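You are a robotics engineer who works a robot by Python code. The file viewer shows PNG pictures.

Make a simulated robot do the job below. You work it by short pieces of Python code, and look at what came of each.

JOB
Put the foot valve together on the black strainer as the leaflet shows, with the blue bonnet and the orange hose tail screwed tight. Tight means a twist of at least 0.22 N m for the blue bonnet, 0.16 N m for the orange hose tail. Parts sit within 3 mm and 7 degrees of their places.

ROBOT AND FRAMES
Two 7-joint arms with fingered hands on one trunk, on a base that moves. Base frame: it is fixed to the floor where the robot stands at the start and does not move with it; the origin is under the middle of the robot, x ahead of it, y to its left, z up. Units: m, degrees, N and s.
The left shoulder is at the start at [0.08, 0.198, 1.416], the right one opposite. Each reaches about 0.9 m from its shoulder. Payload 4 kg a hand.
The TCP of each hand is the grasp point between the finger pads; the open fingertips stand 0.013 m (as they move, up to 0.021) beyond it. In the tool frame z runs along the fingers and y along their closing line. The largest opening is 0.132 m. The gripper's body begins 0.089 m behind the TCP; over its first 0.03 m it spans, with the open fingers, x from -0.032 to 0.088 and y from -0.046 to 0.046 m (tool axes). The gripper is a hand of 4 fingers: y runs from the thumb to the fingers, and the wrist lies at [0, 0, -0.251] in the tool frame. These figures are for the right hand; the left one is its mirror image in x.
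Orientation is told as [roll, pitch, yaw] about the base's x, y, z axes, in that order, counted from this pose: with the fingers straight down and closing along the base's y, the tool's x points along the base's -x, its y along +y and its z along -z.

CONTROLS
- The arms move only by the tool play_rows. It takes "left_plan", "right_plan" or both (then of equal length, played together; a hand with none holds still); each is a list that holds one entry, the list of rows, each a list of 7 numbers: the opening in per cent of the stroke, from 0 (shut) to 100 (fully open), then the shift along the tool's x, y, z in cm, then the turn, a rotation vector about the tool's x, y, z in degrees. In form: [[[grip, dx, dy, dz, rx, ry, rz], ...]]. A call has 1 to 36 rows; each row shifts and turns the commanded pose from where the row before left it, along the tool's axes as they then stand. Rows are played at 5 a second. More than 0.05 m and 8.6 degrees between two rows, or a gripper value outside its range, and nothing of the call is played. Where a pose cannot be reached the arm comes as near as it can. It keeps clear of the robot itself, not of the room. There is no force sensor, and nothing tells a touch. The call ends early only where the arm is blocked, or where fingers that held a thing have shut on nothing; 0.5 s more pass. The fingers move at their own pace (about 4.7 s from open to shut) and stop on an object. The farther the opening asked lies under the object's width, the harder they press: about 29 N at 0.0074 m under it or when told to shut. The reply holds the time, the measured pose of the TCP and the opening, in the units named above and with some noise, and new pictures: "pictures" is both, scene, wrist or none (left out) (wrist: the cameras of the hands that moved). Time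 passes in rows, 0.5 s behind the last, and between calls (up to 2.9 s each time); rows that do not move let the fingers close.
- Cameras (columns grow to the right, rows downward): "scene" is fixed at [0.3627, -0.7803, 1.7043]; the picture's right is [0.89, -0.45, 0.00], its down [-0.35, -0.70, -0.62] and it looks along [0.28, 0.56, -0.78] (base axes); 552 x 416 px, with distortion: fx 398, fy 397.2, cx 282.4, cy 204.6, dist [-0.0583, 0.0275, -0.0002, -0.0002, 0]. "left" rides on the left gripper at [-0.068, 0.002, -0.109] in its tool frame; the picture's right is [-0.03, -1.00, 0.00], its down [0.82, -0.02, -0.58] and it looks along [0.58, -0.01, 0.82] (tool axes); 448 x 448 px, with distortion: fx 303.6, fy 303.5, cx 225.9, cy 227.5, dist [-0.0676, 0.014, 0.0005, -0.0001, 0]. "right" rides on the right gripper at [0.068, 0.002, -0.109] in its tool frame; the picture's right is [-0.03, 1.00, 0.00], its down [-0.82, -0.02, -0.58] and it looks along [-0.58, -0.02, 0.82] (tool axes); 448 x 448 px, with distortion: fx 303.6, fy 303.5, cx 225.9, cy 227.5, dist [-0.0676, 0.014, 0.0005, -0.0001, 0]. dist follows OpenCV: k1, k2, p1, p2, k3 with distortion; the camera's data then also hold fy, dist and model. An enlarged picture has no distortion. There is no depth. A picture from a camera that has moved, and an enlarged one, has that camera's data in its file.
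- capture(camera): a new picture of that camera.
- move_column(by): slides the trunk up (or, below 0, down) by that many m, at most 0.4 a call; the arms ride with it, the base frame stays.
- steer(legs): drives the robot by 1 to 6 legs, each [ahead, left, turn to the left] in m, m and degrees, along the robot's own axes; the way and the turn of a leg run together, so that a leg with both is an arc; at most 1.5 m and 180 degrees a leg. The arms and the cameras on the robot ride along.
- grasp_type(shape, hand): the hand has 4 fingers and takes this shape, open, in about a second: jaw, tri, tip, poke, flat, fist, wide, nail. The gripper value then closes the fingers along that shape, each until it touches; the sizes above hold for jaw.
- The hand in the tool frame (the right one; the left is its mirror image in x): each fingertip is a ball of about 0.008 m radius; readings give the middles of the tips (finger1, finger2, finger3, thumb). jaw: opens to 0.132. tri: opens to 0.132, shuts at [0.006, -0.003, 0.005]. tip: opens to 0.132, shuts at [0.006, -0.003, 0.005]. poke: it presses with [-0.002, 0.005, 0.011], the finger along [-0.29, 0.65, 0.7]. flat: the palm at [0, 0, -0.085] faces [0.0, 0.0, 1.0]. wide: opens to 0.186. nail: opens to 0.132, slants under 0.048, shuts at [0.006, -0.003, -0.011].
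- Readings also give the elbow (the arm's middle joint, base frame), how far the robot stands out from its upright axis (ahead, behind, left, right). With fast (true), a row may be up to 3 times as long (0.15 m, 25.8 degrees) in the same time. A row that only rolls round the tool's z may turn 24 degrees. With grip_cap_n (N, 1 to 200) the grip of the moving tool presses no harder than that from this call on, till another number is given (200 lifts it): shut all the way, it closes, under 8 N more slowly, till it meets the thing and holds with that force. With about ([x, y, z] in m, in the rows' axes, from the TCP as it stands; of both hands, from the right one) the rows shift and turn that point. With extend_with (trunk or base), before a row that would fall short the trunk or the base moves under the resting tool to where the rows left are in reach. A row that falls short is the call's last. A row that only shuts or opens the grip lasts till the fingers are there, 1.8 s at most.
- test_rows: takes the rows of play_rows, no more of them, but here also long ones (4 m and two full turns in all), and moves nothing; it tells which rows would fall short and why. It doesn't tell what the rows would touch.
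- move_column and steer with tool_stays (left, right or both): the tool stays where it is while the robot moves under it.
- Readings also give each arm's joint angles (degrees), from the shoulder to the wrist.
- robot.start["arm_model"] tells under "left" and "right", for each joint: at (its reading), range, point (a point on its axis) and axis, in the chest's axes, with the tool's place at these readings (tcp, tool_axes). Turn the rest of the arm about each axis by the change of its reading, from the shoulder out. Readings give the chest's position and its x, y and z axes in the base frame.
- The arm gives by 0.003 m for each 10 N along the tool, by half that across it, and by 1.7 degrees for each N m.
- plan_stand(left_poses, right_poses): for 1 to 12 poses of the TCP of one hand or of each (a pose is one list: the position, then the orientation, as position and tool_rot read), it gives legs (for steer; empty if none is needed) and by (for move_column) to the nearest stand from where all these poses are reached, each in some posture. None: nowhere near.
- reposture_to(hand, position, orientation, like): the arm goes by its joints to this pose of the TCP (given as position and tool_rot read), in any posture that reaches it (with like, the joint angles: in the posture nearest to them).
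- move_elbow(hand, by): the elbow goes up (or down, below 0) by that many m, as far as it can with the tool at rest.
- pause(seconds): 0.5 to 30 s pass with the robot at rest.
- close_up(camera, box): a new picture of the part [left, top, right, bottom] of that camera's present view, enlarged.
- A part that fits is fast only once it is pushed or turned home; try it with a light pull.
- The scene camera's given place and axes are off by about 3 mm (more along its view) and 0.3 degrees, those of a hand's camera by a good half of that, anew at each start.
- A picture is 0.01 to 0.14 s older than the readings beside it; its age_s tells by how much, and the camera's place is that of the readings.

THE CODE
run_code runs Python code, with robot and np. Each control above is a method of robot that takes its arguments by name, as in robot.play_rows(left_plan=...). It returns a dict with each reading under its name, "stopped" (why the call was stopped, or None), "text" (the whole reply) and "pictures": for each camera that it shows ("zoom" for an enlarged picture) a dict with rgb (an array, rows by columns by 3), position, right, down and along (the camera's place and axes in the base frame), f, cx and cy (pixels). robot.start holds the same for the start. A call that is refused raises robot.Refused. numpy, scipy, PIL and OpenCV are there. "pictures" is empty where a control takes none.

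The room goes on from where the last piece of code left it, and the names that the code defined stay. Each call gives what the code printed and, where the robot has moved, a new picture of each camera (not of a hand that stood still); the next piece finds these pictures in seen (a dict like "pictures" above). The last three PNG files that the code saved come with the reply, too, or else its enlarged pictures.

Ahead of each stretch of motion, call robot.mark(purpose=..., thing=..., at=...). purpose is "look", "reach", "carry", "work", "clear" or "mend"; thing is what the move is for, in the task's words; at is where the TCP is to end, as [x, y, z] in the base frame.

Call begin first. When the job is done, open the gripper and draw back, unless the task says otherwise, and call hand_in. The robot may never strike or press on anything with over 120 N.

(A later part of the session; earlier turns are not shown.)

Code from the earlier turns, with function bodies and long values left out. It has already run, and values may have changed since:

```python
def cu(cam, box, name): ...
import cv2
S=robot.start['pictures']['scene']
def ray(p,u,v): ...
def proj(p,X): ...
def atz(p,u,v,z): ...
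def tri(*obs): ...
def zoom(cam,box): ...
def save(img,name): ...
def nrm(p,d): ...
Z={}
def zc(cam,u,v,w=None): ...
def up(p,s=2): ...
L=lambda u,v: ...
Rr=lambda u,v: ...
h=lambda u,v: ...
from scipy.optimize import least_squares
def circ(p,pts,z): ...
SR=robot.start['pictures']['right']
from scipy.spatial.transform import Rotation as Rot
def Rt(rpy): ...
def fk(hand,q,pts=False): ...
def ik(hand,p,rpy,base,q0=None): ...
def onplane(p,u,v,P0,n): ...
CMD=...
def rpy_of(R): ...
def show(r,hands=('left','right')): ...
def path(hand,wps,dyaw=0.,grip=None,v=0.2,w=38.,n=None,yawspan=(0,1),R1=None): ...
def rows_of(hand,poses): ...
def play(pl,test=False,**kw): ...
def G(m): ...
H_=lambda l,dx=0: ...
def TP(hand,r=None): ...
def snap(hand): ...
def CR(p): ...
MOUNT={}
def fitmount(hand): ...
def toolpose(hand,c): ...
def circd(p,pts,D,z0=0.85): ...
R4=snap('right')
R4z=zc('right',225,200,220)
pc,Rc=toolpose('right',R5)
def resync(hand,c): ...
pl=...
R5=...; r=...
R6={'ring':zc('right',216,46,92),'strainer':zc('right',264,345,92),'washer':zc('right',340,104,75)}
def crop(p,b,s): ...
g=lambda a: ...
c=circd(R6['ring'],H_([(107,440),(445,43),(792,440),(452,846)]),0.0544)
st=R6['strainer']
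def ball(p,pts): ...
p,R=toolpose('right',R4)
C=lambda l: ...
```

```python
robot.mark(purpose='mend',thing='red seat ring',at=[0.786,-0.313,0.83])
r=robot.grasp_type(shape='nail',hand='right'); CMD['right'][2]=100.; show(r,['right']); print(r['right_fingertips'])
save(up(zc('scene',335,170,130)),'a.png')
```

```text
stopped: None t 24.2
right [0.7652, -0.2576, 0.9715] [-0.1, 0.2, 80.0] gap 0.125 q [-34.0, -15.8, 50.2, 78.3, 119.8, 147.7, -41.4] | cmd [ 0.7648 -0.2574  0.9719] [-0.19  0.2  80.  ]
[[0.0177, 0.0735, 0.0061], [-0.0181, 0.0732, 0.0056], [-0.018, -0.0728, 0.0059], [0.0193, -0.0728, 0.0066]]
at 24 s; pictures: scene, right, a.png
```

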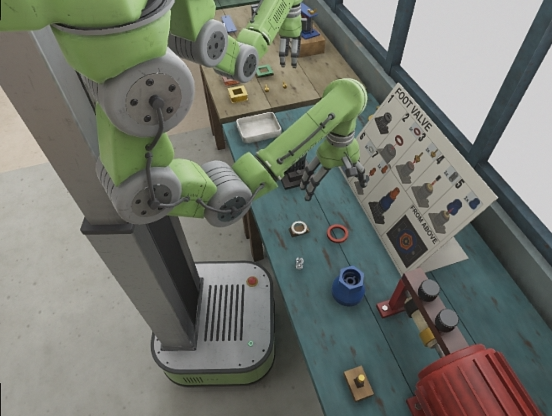

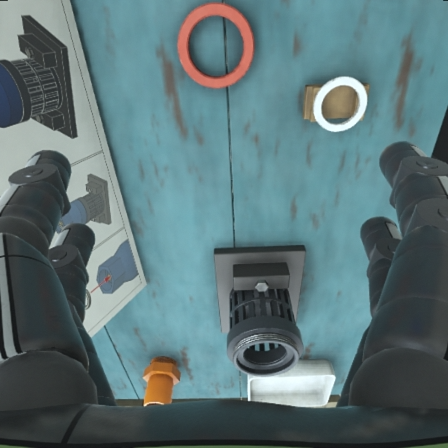

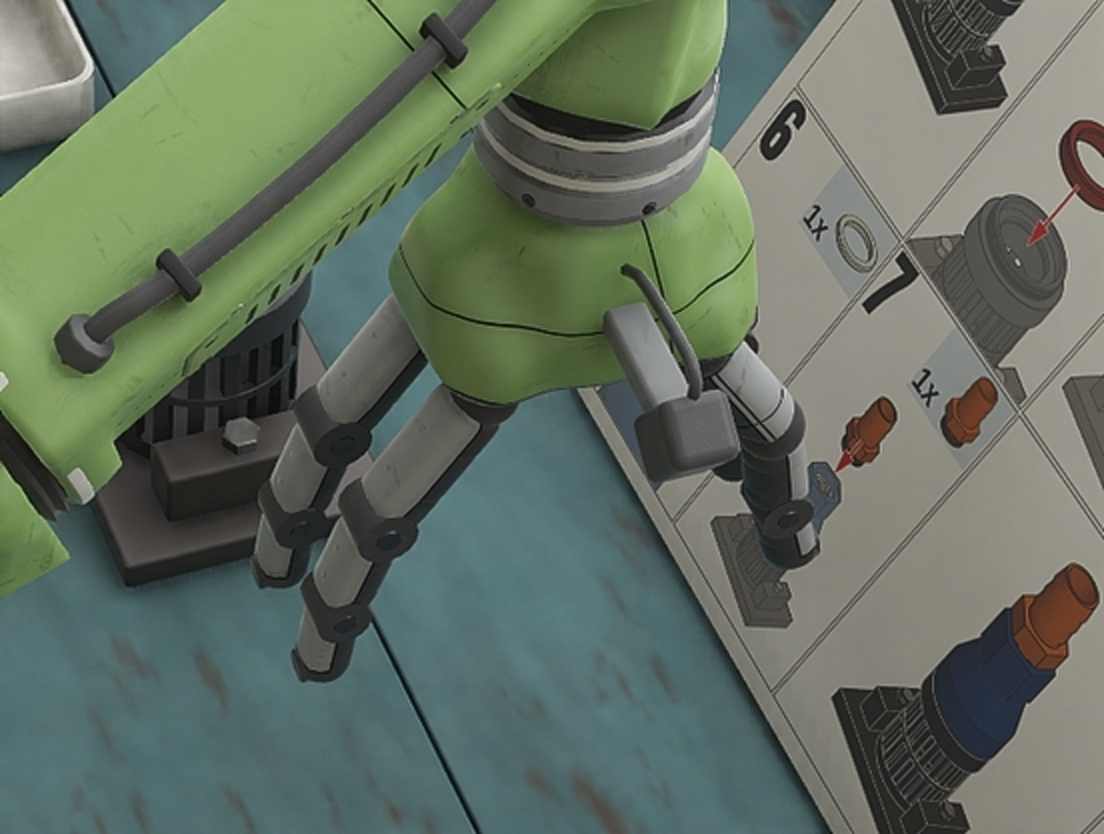

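```python
pl=path('right',[[0.778,-0.297,0.92],[0.7836,-0.3069,0.86]],grip=G(0.018),n=19,R1=Rt([0,0,80]))
r=play({'right':pl}); print(r['right_fingertips'])
R7=snap('right'); R7z=zc('right',235,185,240); save(g(up(R7z)),'a.png')
u,v=proj(S,[0.78,-0.307,0.87])[0]
S7=zc('scene',u,v); save(g(up(S7)),'b.png')
```

```text
stopped: None t 28.2
right [0.7849, -0.3069, 0.8605] [-0.1, 0.2, 80.0] gap 0.0173 q [-26.4, -5.6, 29.0, 73.5, 139.3, 119.2, -29.5] | cmd [ 0.7836 -0.3069  0.86  ] [ 0.  0. 80.]
[[0.0179, 0.0168, -0.011], [-0.0183, 0.0166, -0.0114], [-0.0177, -0.0171, -0.0112], [0.0184, -0.0172, -0.0111]]
at 28 s; pictures: scene, right, a.png, b.png
```

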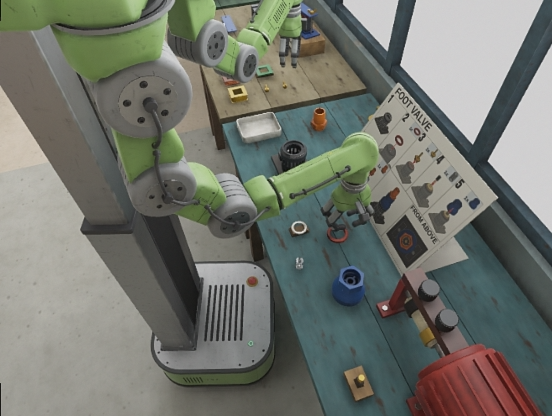

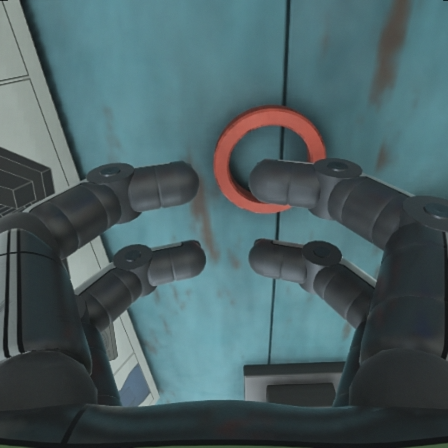

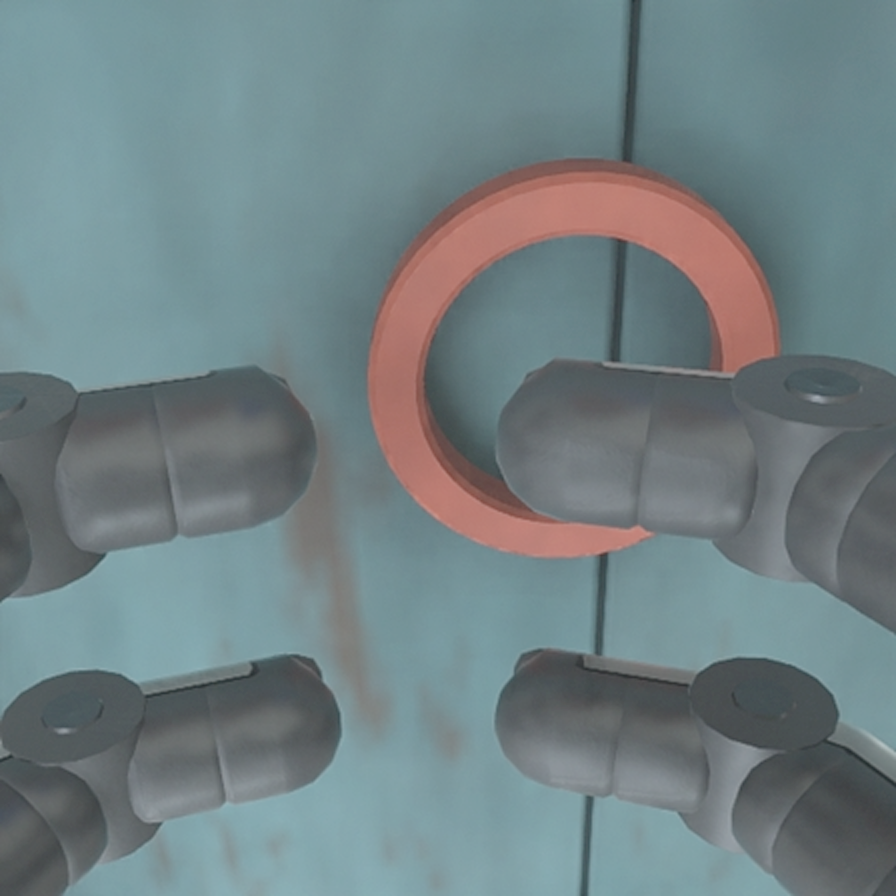

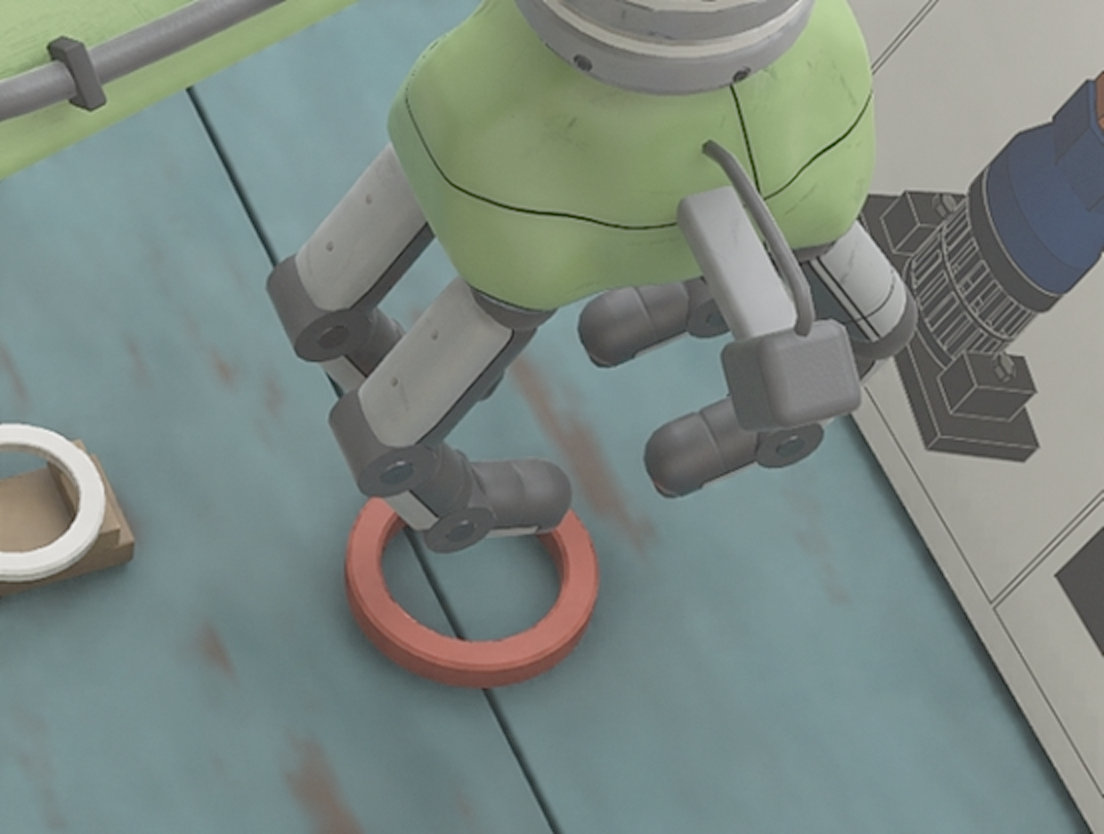

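```python
c=circd(R7z,H_([(376,372),(590,182),(765,330),(560,557),(420,490)]),0.0544);print(c)
p,R=toolpose('right',R7);print(p,R.T@(c[0]-p))
tgt=CMD['right'][0]+(c[0]-p); tgt[2]=0.837; print(tgt)
robot.mark(purpose='mend',thing='red seat ring',at=[float(tgt[0]),float(tgt[1]),0.817])
r=play({'right':path('right',[tgt],grip=G(0.050),n=7)}); print(r['right_fingertips'])
R8=snap('right'); R8z=zc('right',226,200,260); save(g(up(R8z)),'a.png')
u,v=proj(S,[0.76,-0.307,0.85])[0]
S8=zc('scene',u,v); save(g(up(S8)),'b.png')
```

```text
(array([ 0.7626, -0.309 ,  0.8244]), np.float64(0.0544), np.float64(0.0007))
[ 0.7854 -0.3082  0.8589] [0.0046 0.0224 0.0345]
[ 0.7608 -0.3077  0.837 ]
stopped: None t 30.1
right [0.7619, -0.3075, 0.8368] [-0.2, 0.3, 80.0] gap 0.0494 q [-26.4, -9.0, 27.0, 75.8, 141.8, 114.7, -27.0] | cmd [ 0.7608 -0.3077  0.837 ] [ 0.  0. 80.]
[[0.0186, 0.0332, -0.01], [-0.0182, 0.0331, -0.0102], [-0.018, -0.0329, -0.0104], [0.0184, -0.033, -0.0103]]
at 30 s; pictures: scene, right, a.png, b.png
```

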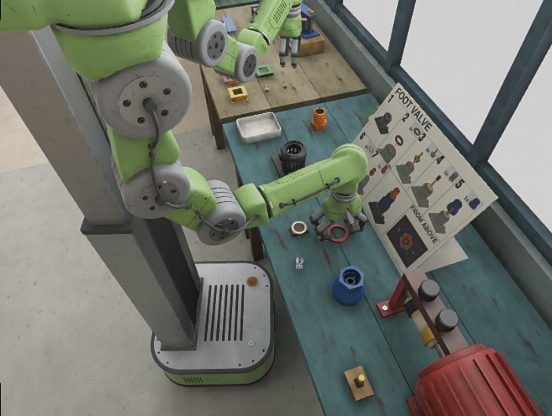

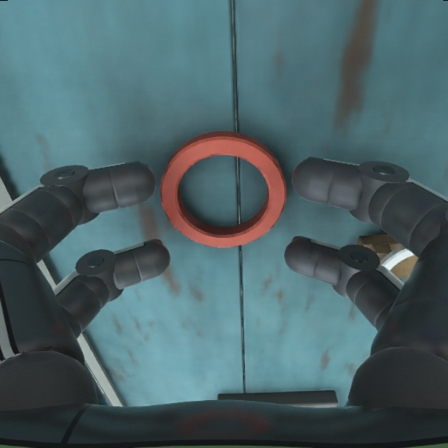

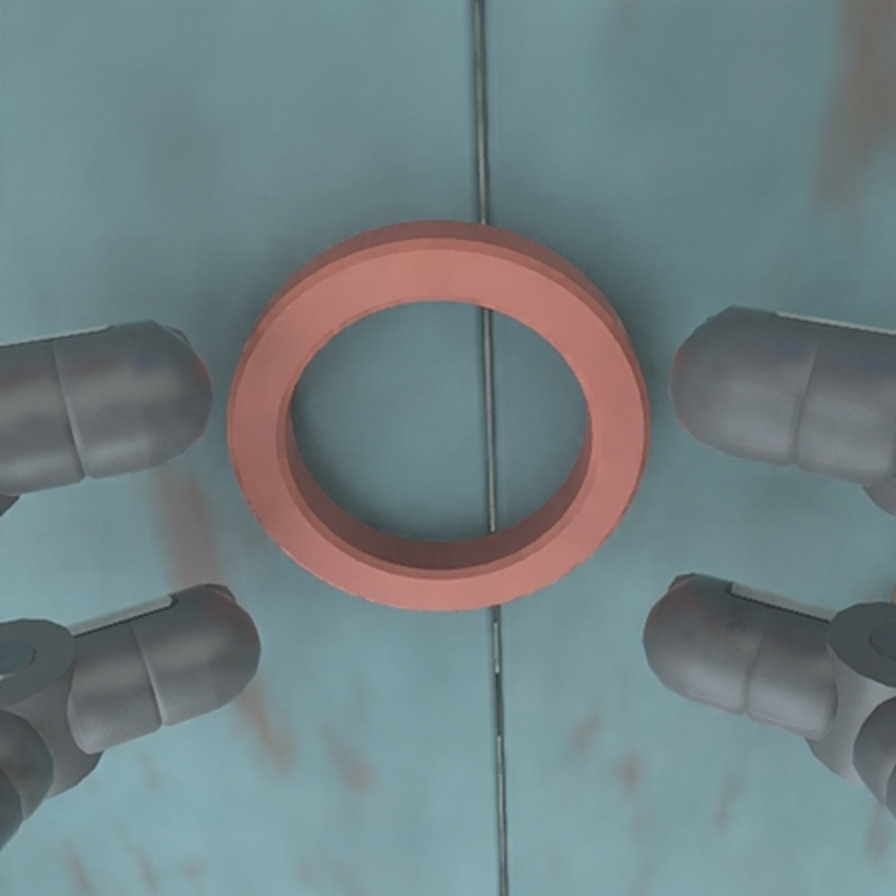

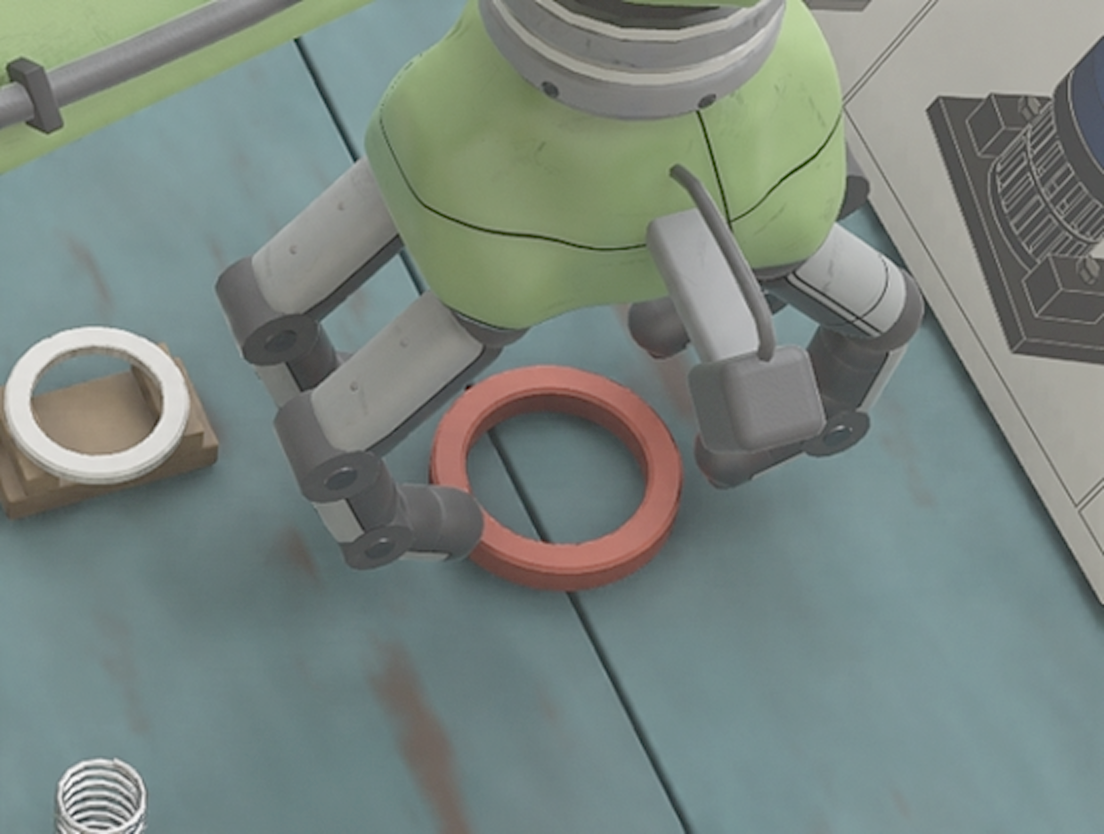

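```python
c=circd(R8z,H_([(235,432),(440,250),(644,428),(440,611)]),0.0544);print(c)
p,R=toolpose('right',R8);print(p,R.T@(c[0]-p))
tgt=CMD['right'][0]+(c[0]-p); tgt[2]=0.8165; print(tgt)
assert np.linalg.norm((tgt-CMD['right'][0])[:2])<0.003
pl=path('right',[tgt+[0,0,0.011],tgt],n=5); pl+=[pl[-1]]+[(pl[-1][0],pl[-1][1],G(0.036))]*2
r=play({'right':pl},grip_cap_n=5); print(r['right_fingertips'])
r=play({'right':path('right',[tgt+[0,0,0.02]],n=4)}); print(r['right_fingertips'])
R9=snap('right'); R9z=zc('right',226,220,260); save(g(up(R9z)),'a.png')
u,v=proj(S,[0.76,-0.307,0.85])[0]
S9=zc('scene',u,v); save(g(up(S9)),'b.png')
```

```text
(array([ 0.7633, -0.3093,  0.8273]), np.float64(0.0544), np.float64(0.0001))
[ 0.7625 -0.3085  0.8366] [ 0.0005 -0.0009  0.0093]
[ 0.7617 -0.3085  0.8165]
stopped: None t 32.2
right [0.763, -0.3095, 0.8168] [-0.2, 0.2, 80.0] gap 0.0422 q [-26.0, -7.2, 24.3, 73.5, 144.3, 110.0, -24.9] | cmd [ 0.7617 -0.3085  0.8165] [ 0.  0. 80.]
[[0.0183, 0.0287, -0.0121], [-0.0187, 0.0295, -0.0127], [-0.0176, -0.0276, -0.0118], [0.019, -0.0284, -0.0108]]
stopped: None t 33.3
right [0.7619, -0.3095, 0.8355] [-0.2, 0.2, 80.0] gap 0.041 q [-26.2, -8.9, 26.9, 75.7, 141.9, 114.5, -27.1] | cmd [ 0.7617 -0.3085  0.8365] [ 0.  0. 80.]
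[[0.0175, 0.029, -0.012], [-0.0177, 0.0291, -0.0112], [-0.0178, -0.0283, -0.0108], [0.0194, -0.0272, -0.0114]]
at 33 s; pictures: scene, right, a.png, b.png
```

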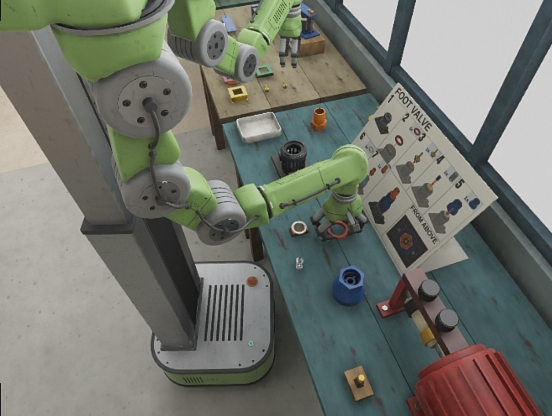

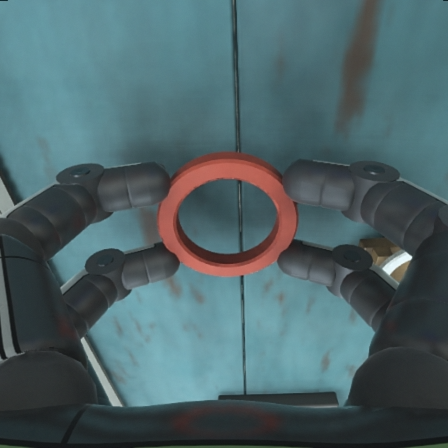

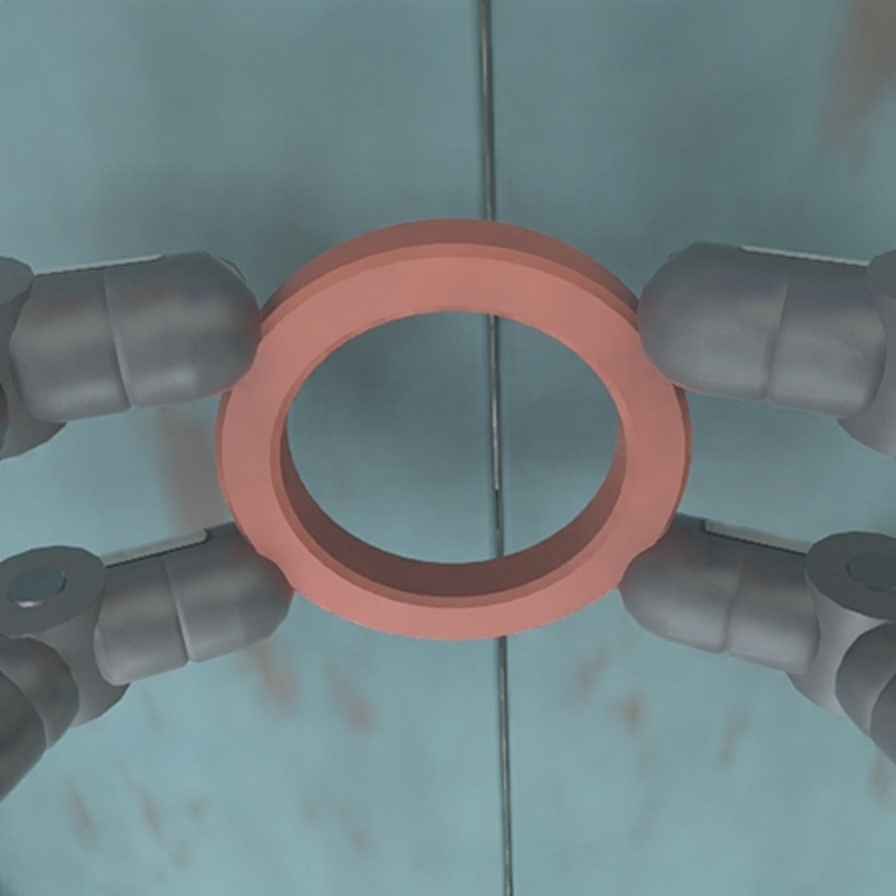

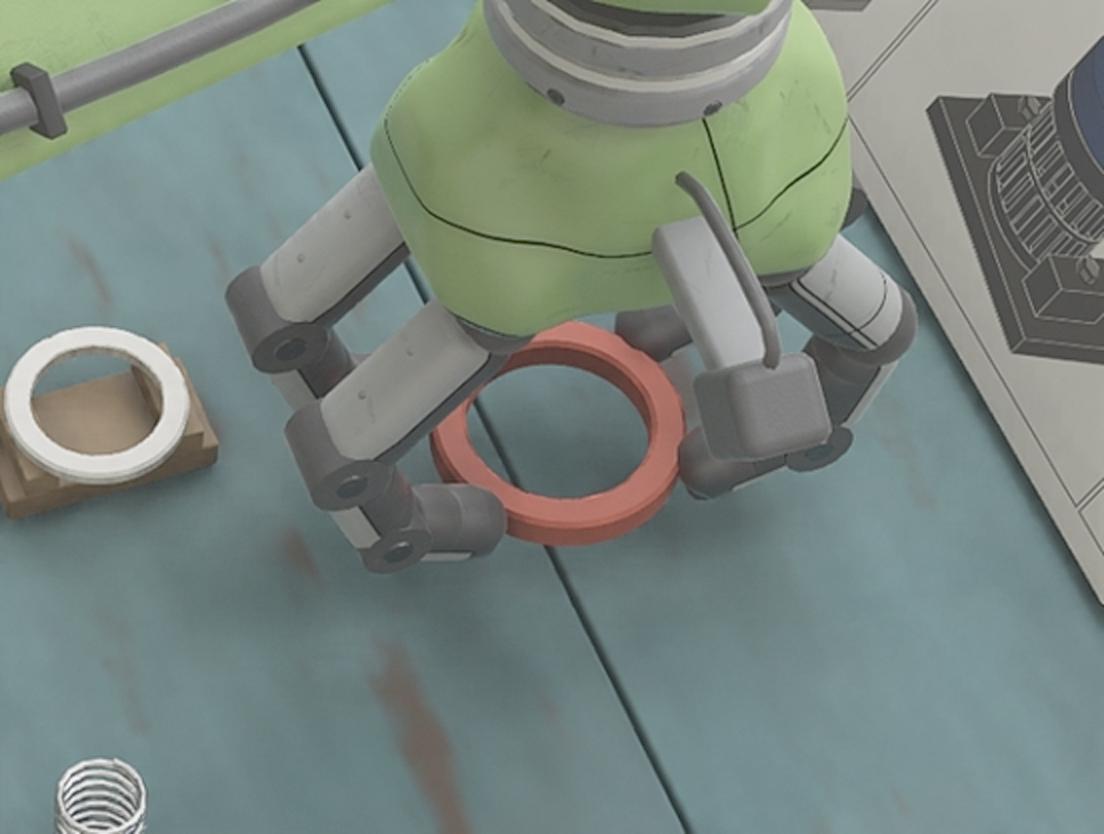

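```python
c=circd(R9z,H_([(224,455),(455,257),(684,450),(455,640)]),0.0544);print(c)
p,R=toolpose('right',R9);rel=R.T@(c[0]-p);print(p,rel)
if rel[2]<-0.009:
    robot.mark(purpose='carry',thing='red seat ring',at=[0.768,-0.0425,0.911])
    pl=path('right',[[0.762,-0.29,0.875],[0.764,-0.18,0.928],[0.7665,-0.08,0.936],[0.767,-0.042,0.930]],v=0.10)
    r=play({'right':pl})
    R10=snap('right'); R10z=zc('right',226,205,220); save(g(up(R10z)),'a.png')
    S10=zc('scene',293,150); save(g(up(S10)),'b.png')
```

```text
(array([ 0.7627, -0.3075,  0.8448]), np.float64(0.0544), np.float64(0.0001))
[ 0.7633 -0.309   0.8353] [-0.0013  0.0008 -0.0095]
stopped: None t 37.9
right [0.7677, -0.0437, 0.9278] [-0.1, 0.0, 79.8] gap 0.041 q [-61.3, 8.5, 28.4, 67.4, 132.1, 131.2, -1.8] | cmd [ 0.767 -0.042  0.93 ] [ 0.  0. 80.]
at 38 s; pictures: scene, right, a.png, b.png
```

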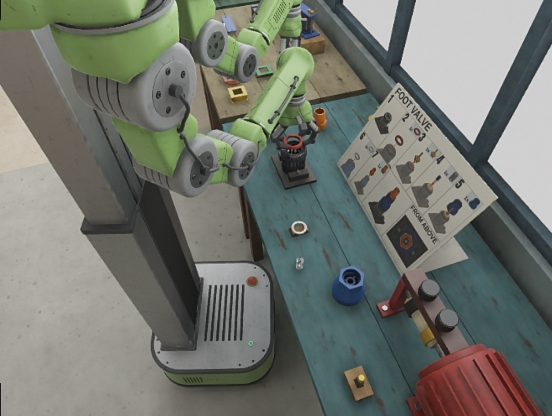

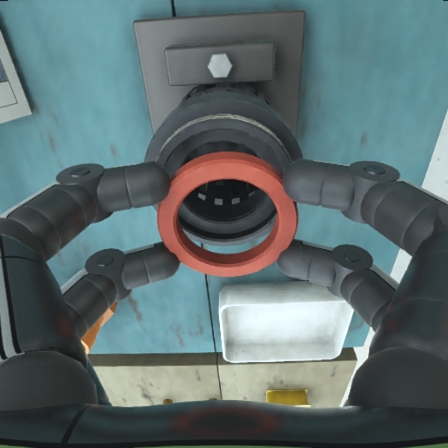

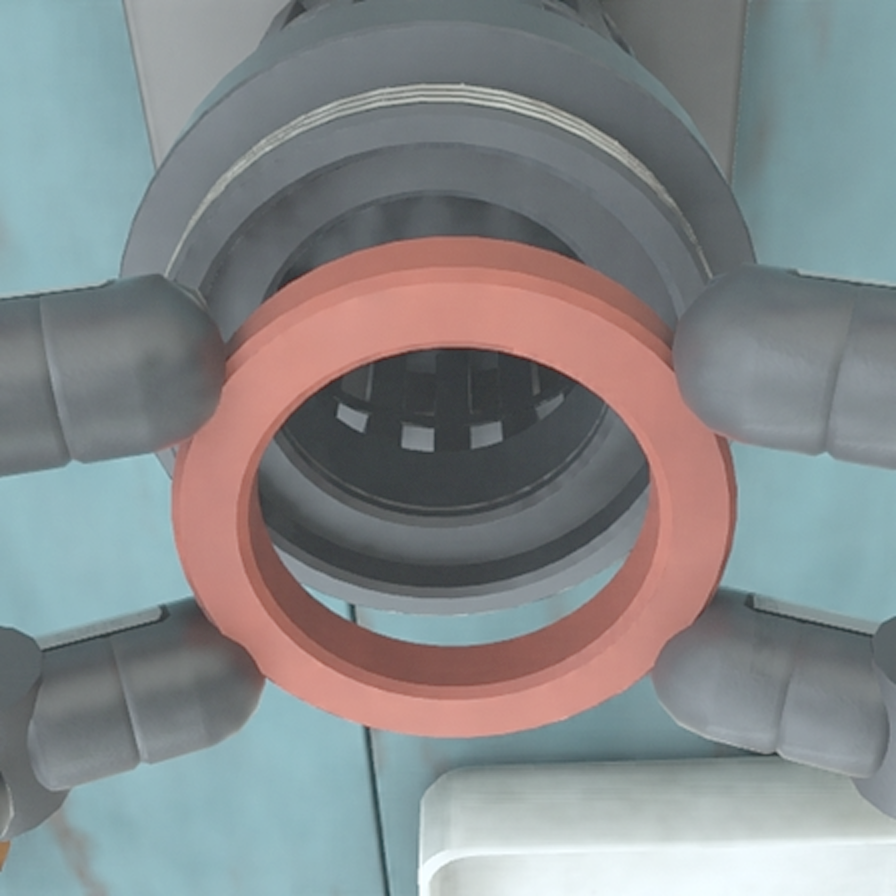

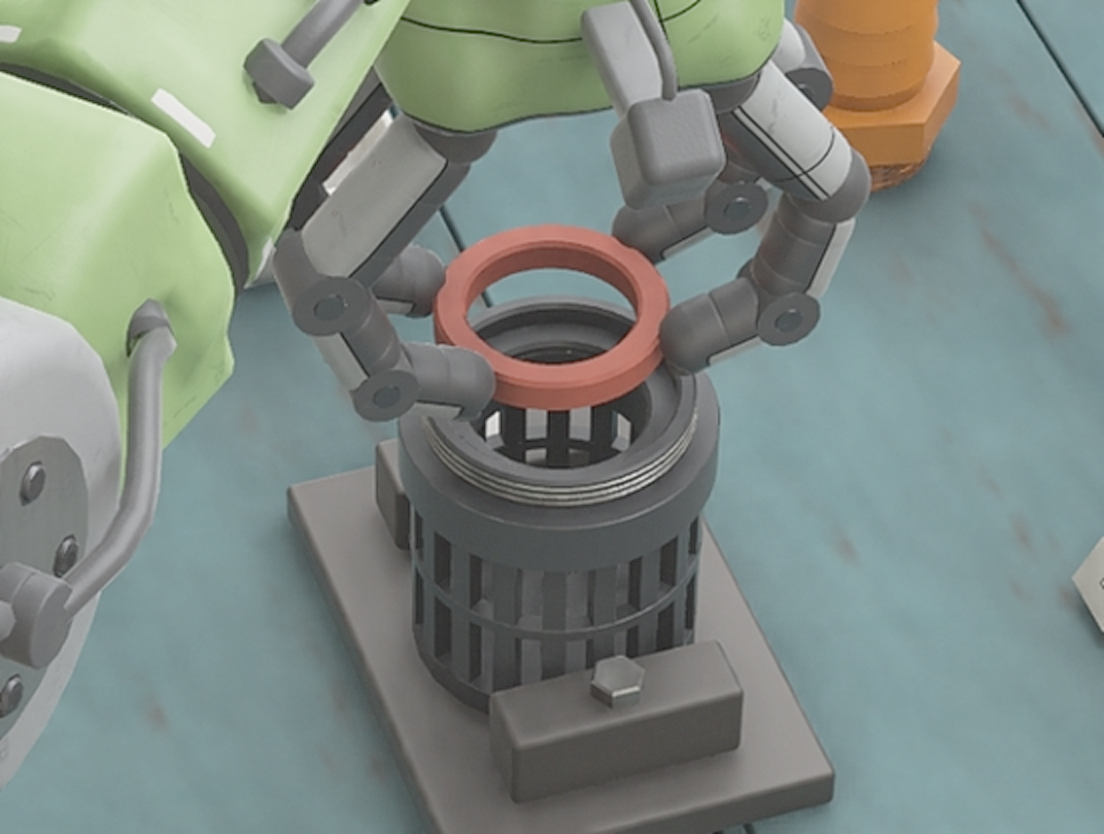

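```python
from scipy.ndimage import map_coordinates, gaussian_filter
def ring3(c,D,n=180,a=None):
    a=np.linspace(0,2*np.pi,n,endpoint=False) if a is None else a
    return np.array(c)+D/2*np.c_[np.cos(a),np.sin(a),0*a]
def edgefit(p,c,D,k=3,sel=None,thr=1.5,it=3):
    im=gaussian_filter(g(np.asarray(p['rgb'])).astype(float),(0.7,0.7,0)); c=np.array(c,float)
    for _ in range(it):
        U=proj(p,ring3(c,D)); T=np.roll(U,-1,0)-np.roll(U,1,0); N=np.c_[T[:,1],-T[:,0]];N/=np.linalg.norm(N,axis=1)[:,None]
        s=np.arange(-k,k+.01,.1); Q=U[:,None]+s[None,:,None]*N[:,None]
        f=lambda Q:np.stack([map_coordinates(im[...,i],[Q[...,1],Q[...,0]],order=3,mode='nearest') for i in range(3)],-1)
        gr=np.linalg.norm(f(Q+.5*N[:,None])-f(Q-.5*N[:,None]),axis=-1); j=gr.argmax(1); E=Q[np.arange(len(U)),j]
        ok=(j>1)&(j<len(s)-2)&(gr.max(1)>thr)
        if sel is not None: ok&=sel(E[:,0]*2,E[:,1]*2)
        P=np.array([atz(p,u,v,c[2])[:2] for u,v in E[ok]])
        sol=least_squares(lambda x:(np.linalg.norm(P-x[:2],axis=1)-x[2]/2)*1e3,[c[0],c[1],D],loss='cauchy',f_scale=0.12)
        c[:2]=sol.x[:2];D=sol.x[2]; k=max(1.5,k*.7)
    return c,round(float(D),5),int((np.abs(sol.fun)<.25).sum()),int(ok.sum())
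def scaleto(p,fit,D): return p['position']+(fit[0]-p['position'])*D/fit[1]
def overlay(p,circles,name=None,s=2):
    im=g(up(p,s)).copy()
    for c in circles:
        for u,v in proj(p,ring3(c[0],c[1],72)): cv2.circle(im,(int(round((u+.5)*s-.5)),int(round((v+.5)*s-.5))),1,(0,255,0),-1)
    if name: save(im,name)
    return im
def ef(p,pts,z,**kw):
    a=circ(p,H_(pts),z); return edgefit(p,a[0],a[1],**kw)
zs=0.9115
ps=Z['strainer']
a=circ(ps,[L(*q) for q in [(239,237),(360,155),(481,238),(360,316)]],zs); sRec=edgefit(ps,a[0],a[1],k=1.6)
a=circ(ps,[L(*q) for q in [(199,268),(360,378),(520,268),(240,340),(480,340)]],0.9035); sCol=edgefit(ps,a[0],a[1],k=2)
print('scene recess',sRec,'collar',sCol)
hRec=ef(R10z,[(440,142),(300,185),(590,188),(215,285),(450,586),(320,553),(580,545)],zs,k=2)
hCol=ef(R10z,[(435,19),(200,125),(680,125),(125,255),(752,255)],0.9035,k=2,sel=lambda u,v:v<265)
hRing=ef(R10z,[(182,510),(455,282),(728,510),(455,737)],0.9375,k=1.6)
sRing=ef(S10,[(437,300),(552,225),(665,300),(552,380)],0.9385,k=1.6)
print('hand recess',hRec,'collar',hCol,'ring',hRing,scaleto(R10z,hRing,0.0544)); print('scene ring',sRing)
print(scaleto(R10z,hRec,sRec[1]),scaleto(R10z,hCol,sCol[1]),toolpose('right',R10)[0])
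overlay(R10z,[hRec,hCol,hRing],'a.png'); save(np.hstack([overlay(ps,[sRec,sCol],s=4)[200:900,720:1520],overlay(S10,[sRing],s=4)[400:1100,720:1520]]),'b.png')
```

```text
scene recess (array([ 0.7688, -0.0426,  0.9115]), 0.05748, 113, 142) collar (array([ 0.7683, -0.0434,  0.9035]), 0.07672, 115, 152)
hand recess (array([ 0.7683, -0.0441,  0.9115]), 0.05796, 91, 113) collar (array([ 0.7688, -0.044 ,  0.9035]), 0.07864, 66, 66) ring (array([ 0.7677, -0.0408,  0.9375]), 0.05538, 141, 142) [ 0.7675 -0.0421  0.9393]
scene ring (array([ 0.7673, -0.0401,  0.9385]), 0.05445, 118, 148)
[ 0.7682 -0.0446  0.9125] [ 0.7684 -0.0456  0.9068] [ 0.768  -0.0431  0.9292]
at 38 s; pictures: a.png, b.png
```

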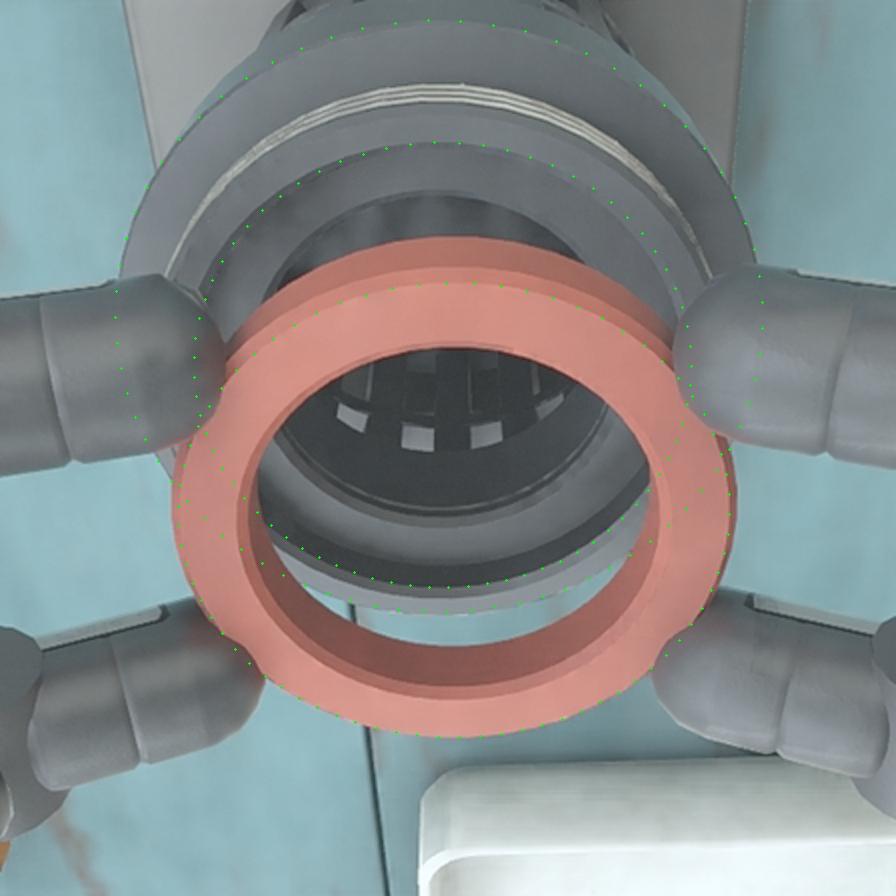

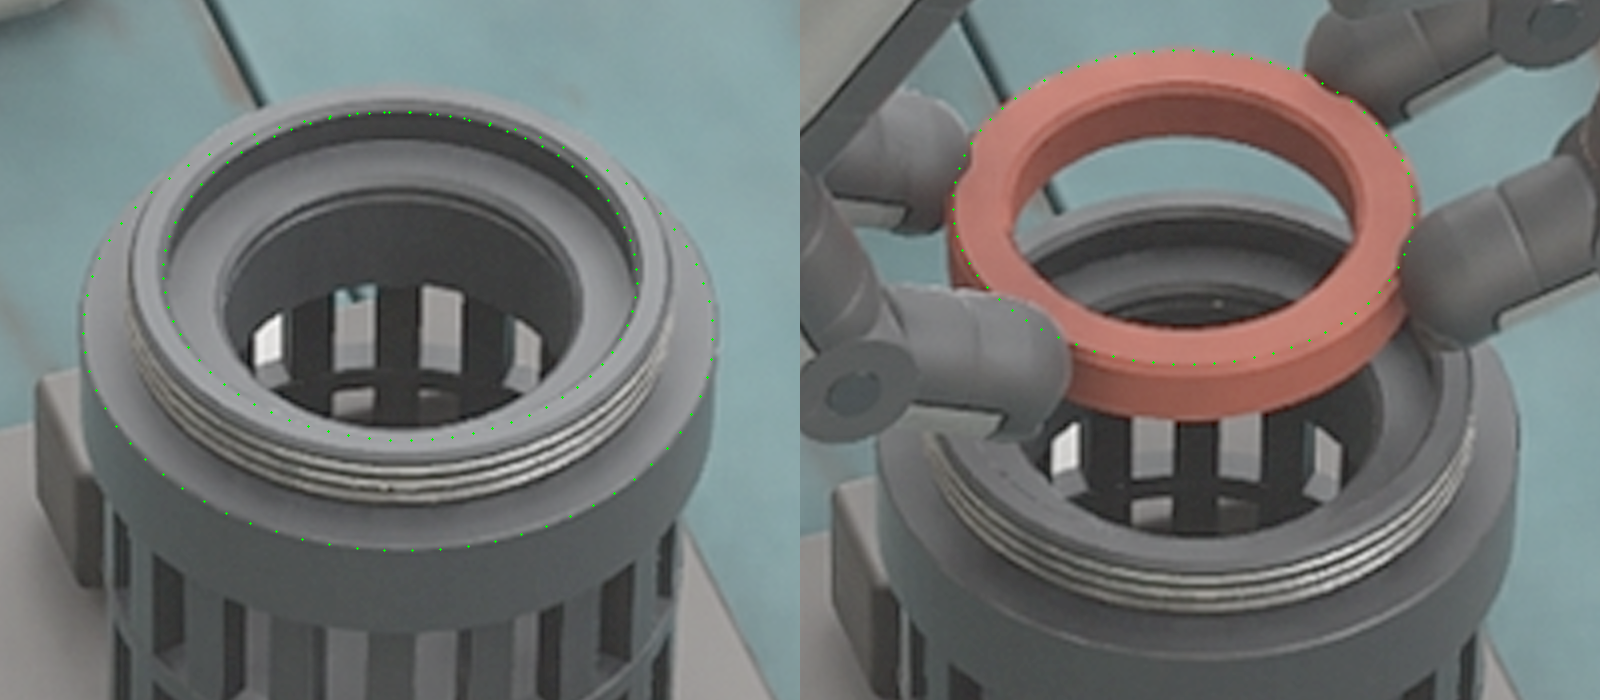

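```python
tgt=CMD['right'][0]+[0.001,-0.0025,-0.0178]
r=play({'right':path('right',[tgt+[0,0,0.007],tgt],n=5)})
R11=snap('right'); R11z=zc('right',226,205,220); save(g(up(R11z)),'a.png')
S11=zc('scene',293,150); save(g(up(S11)),'b.png')
c0=scaleto(R10z,hCol,0.0767)
hCol2=edgefit(R11z,c0,0.0767,k=6,sel=lambda u,v:v<265); print(hCol2,scaleto(R11z,hCol2,0.0767),c0,toolpose('right',R11)[0])
hRing2=ef(R11z,[(182,510),(455,282),(728,510),(455,737)],0.9215,k=1.6);print(scaleto(R11z,hRing2,0.0544))
print(edgefit(S11,sRing[0]+[0.001,-0.0025,-0.0178],0.0544,k=2))
```

```text
stopped: None t 39.2
right [0.7687, -0.0443, 0.9112] [-0.1, 0.0, 79.8] gap 0.0407 q [-61.0, 9.4, 25.7, 66.7, 134.8, 127.0, 0.6] | cmd [ 0.768  -0.0445  0.9122] [ 0.  0. 80.]
(array([ 0.7688, -0.0458,  0.9068]), 0.0757, 51, 57) [ 0.769  -0.0449  0.9053] [ 0.7684 -0.0456  0.9068] [ 0.77   -0.044   0.9115]
[ 0.7695 -0.0427  0.9212]
(array([ 0.7693, -0.042 ,  0.9207]), 0.05521, 67, 99)
at 39 s; pictures: scene, right, a.png, b.png
```

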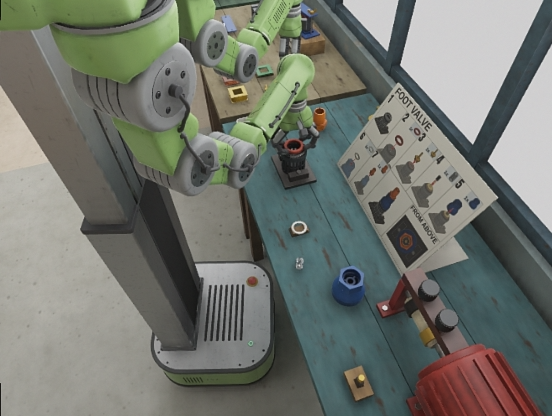

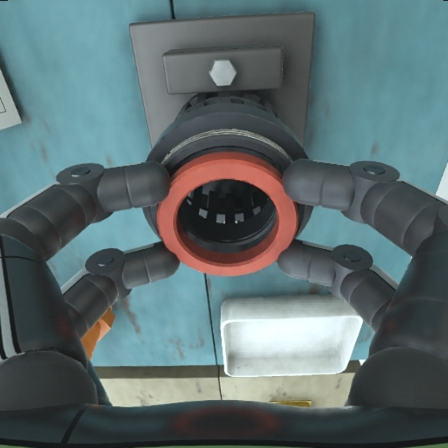

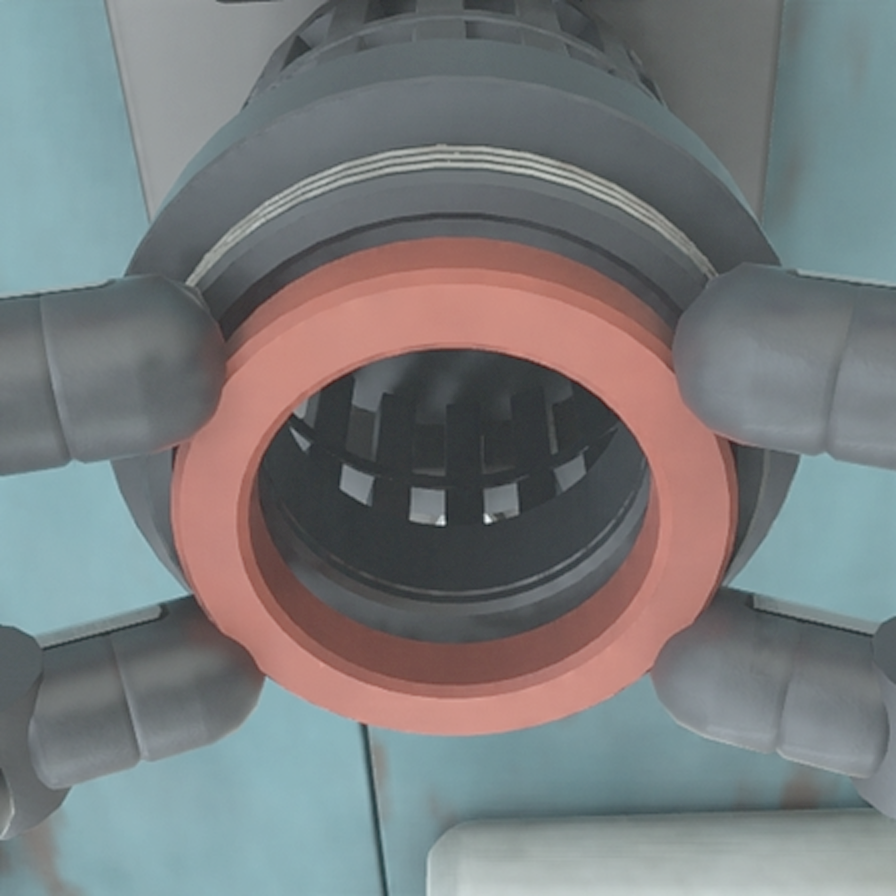

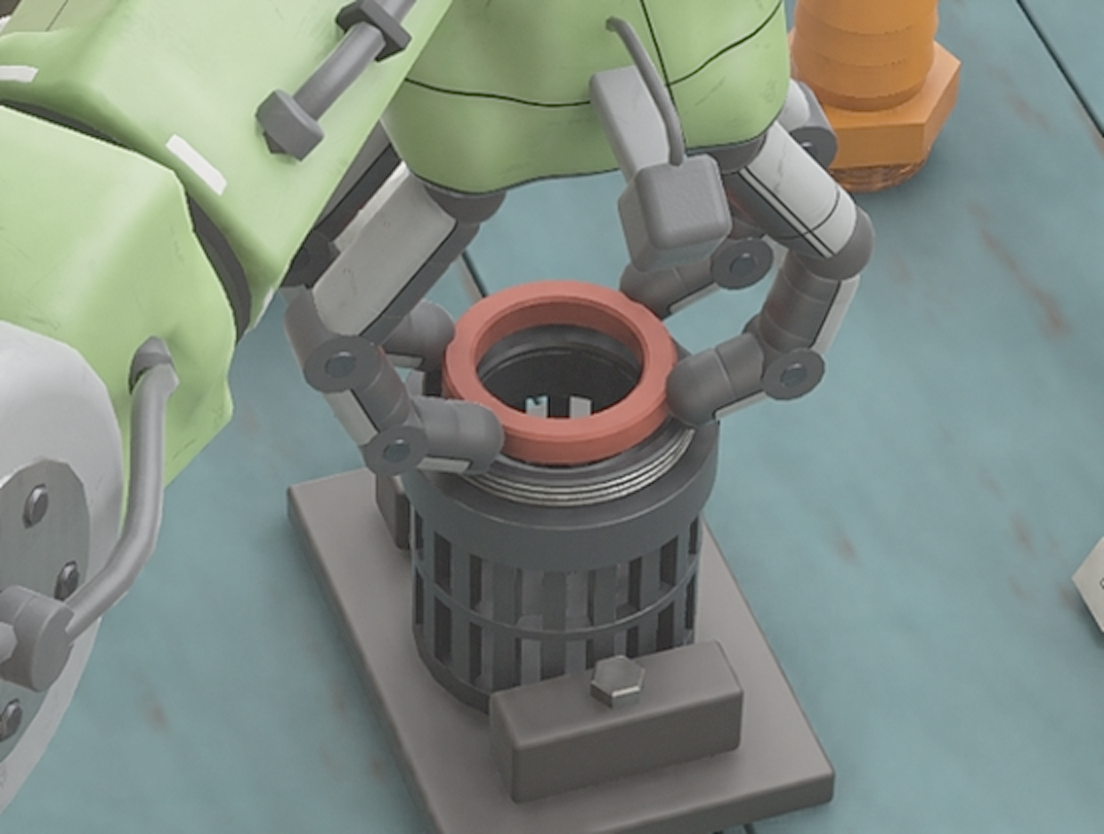

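```python
tgt=CMD['right'][0]+[-0.0004,-0.0009,-0.001]
pl=path('right',[tgt],n=2); pl+=[pl[-1]]+[(pl[-1][0],pl[-1][1],G(0.049))]*2
r=play({'right':pl})
R12=snap('right'); R12z=zc('right',226,205,220); save(g(up(R12z)),'a.png')
S12=zc('scene',293,150); save(g(up(S12)),'b.png')
```

```text
stopped: None t 41.5
right [0.7703, -0.0451, 0.9136] [0.0, -0.2, 79.8] gap 0.0495 q [-60.8, 9.4, 25.9, 66.8, 134.8, 127.3, 0.2] | cmd [ 0.7676 -0.0454  0.9112] [ 0.  0. 80.]
at 41 s; pictures: scene, right, a.png, b.png
```

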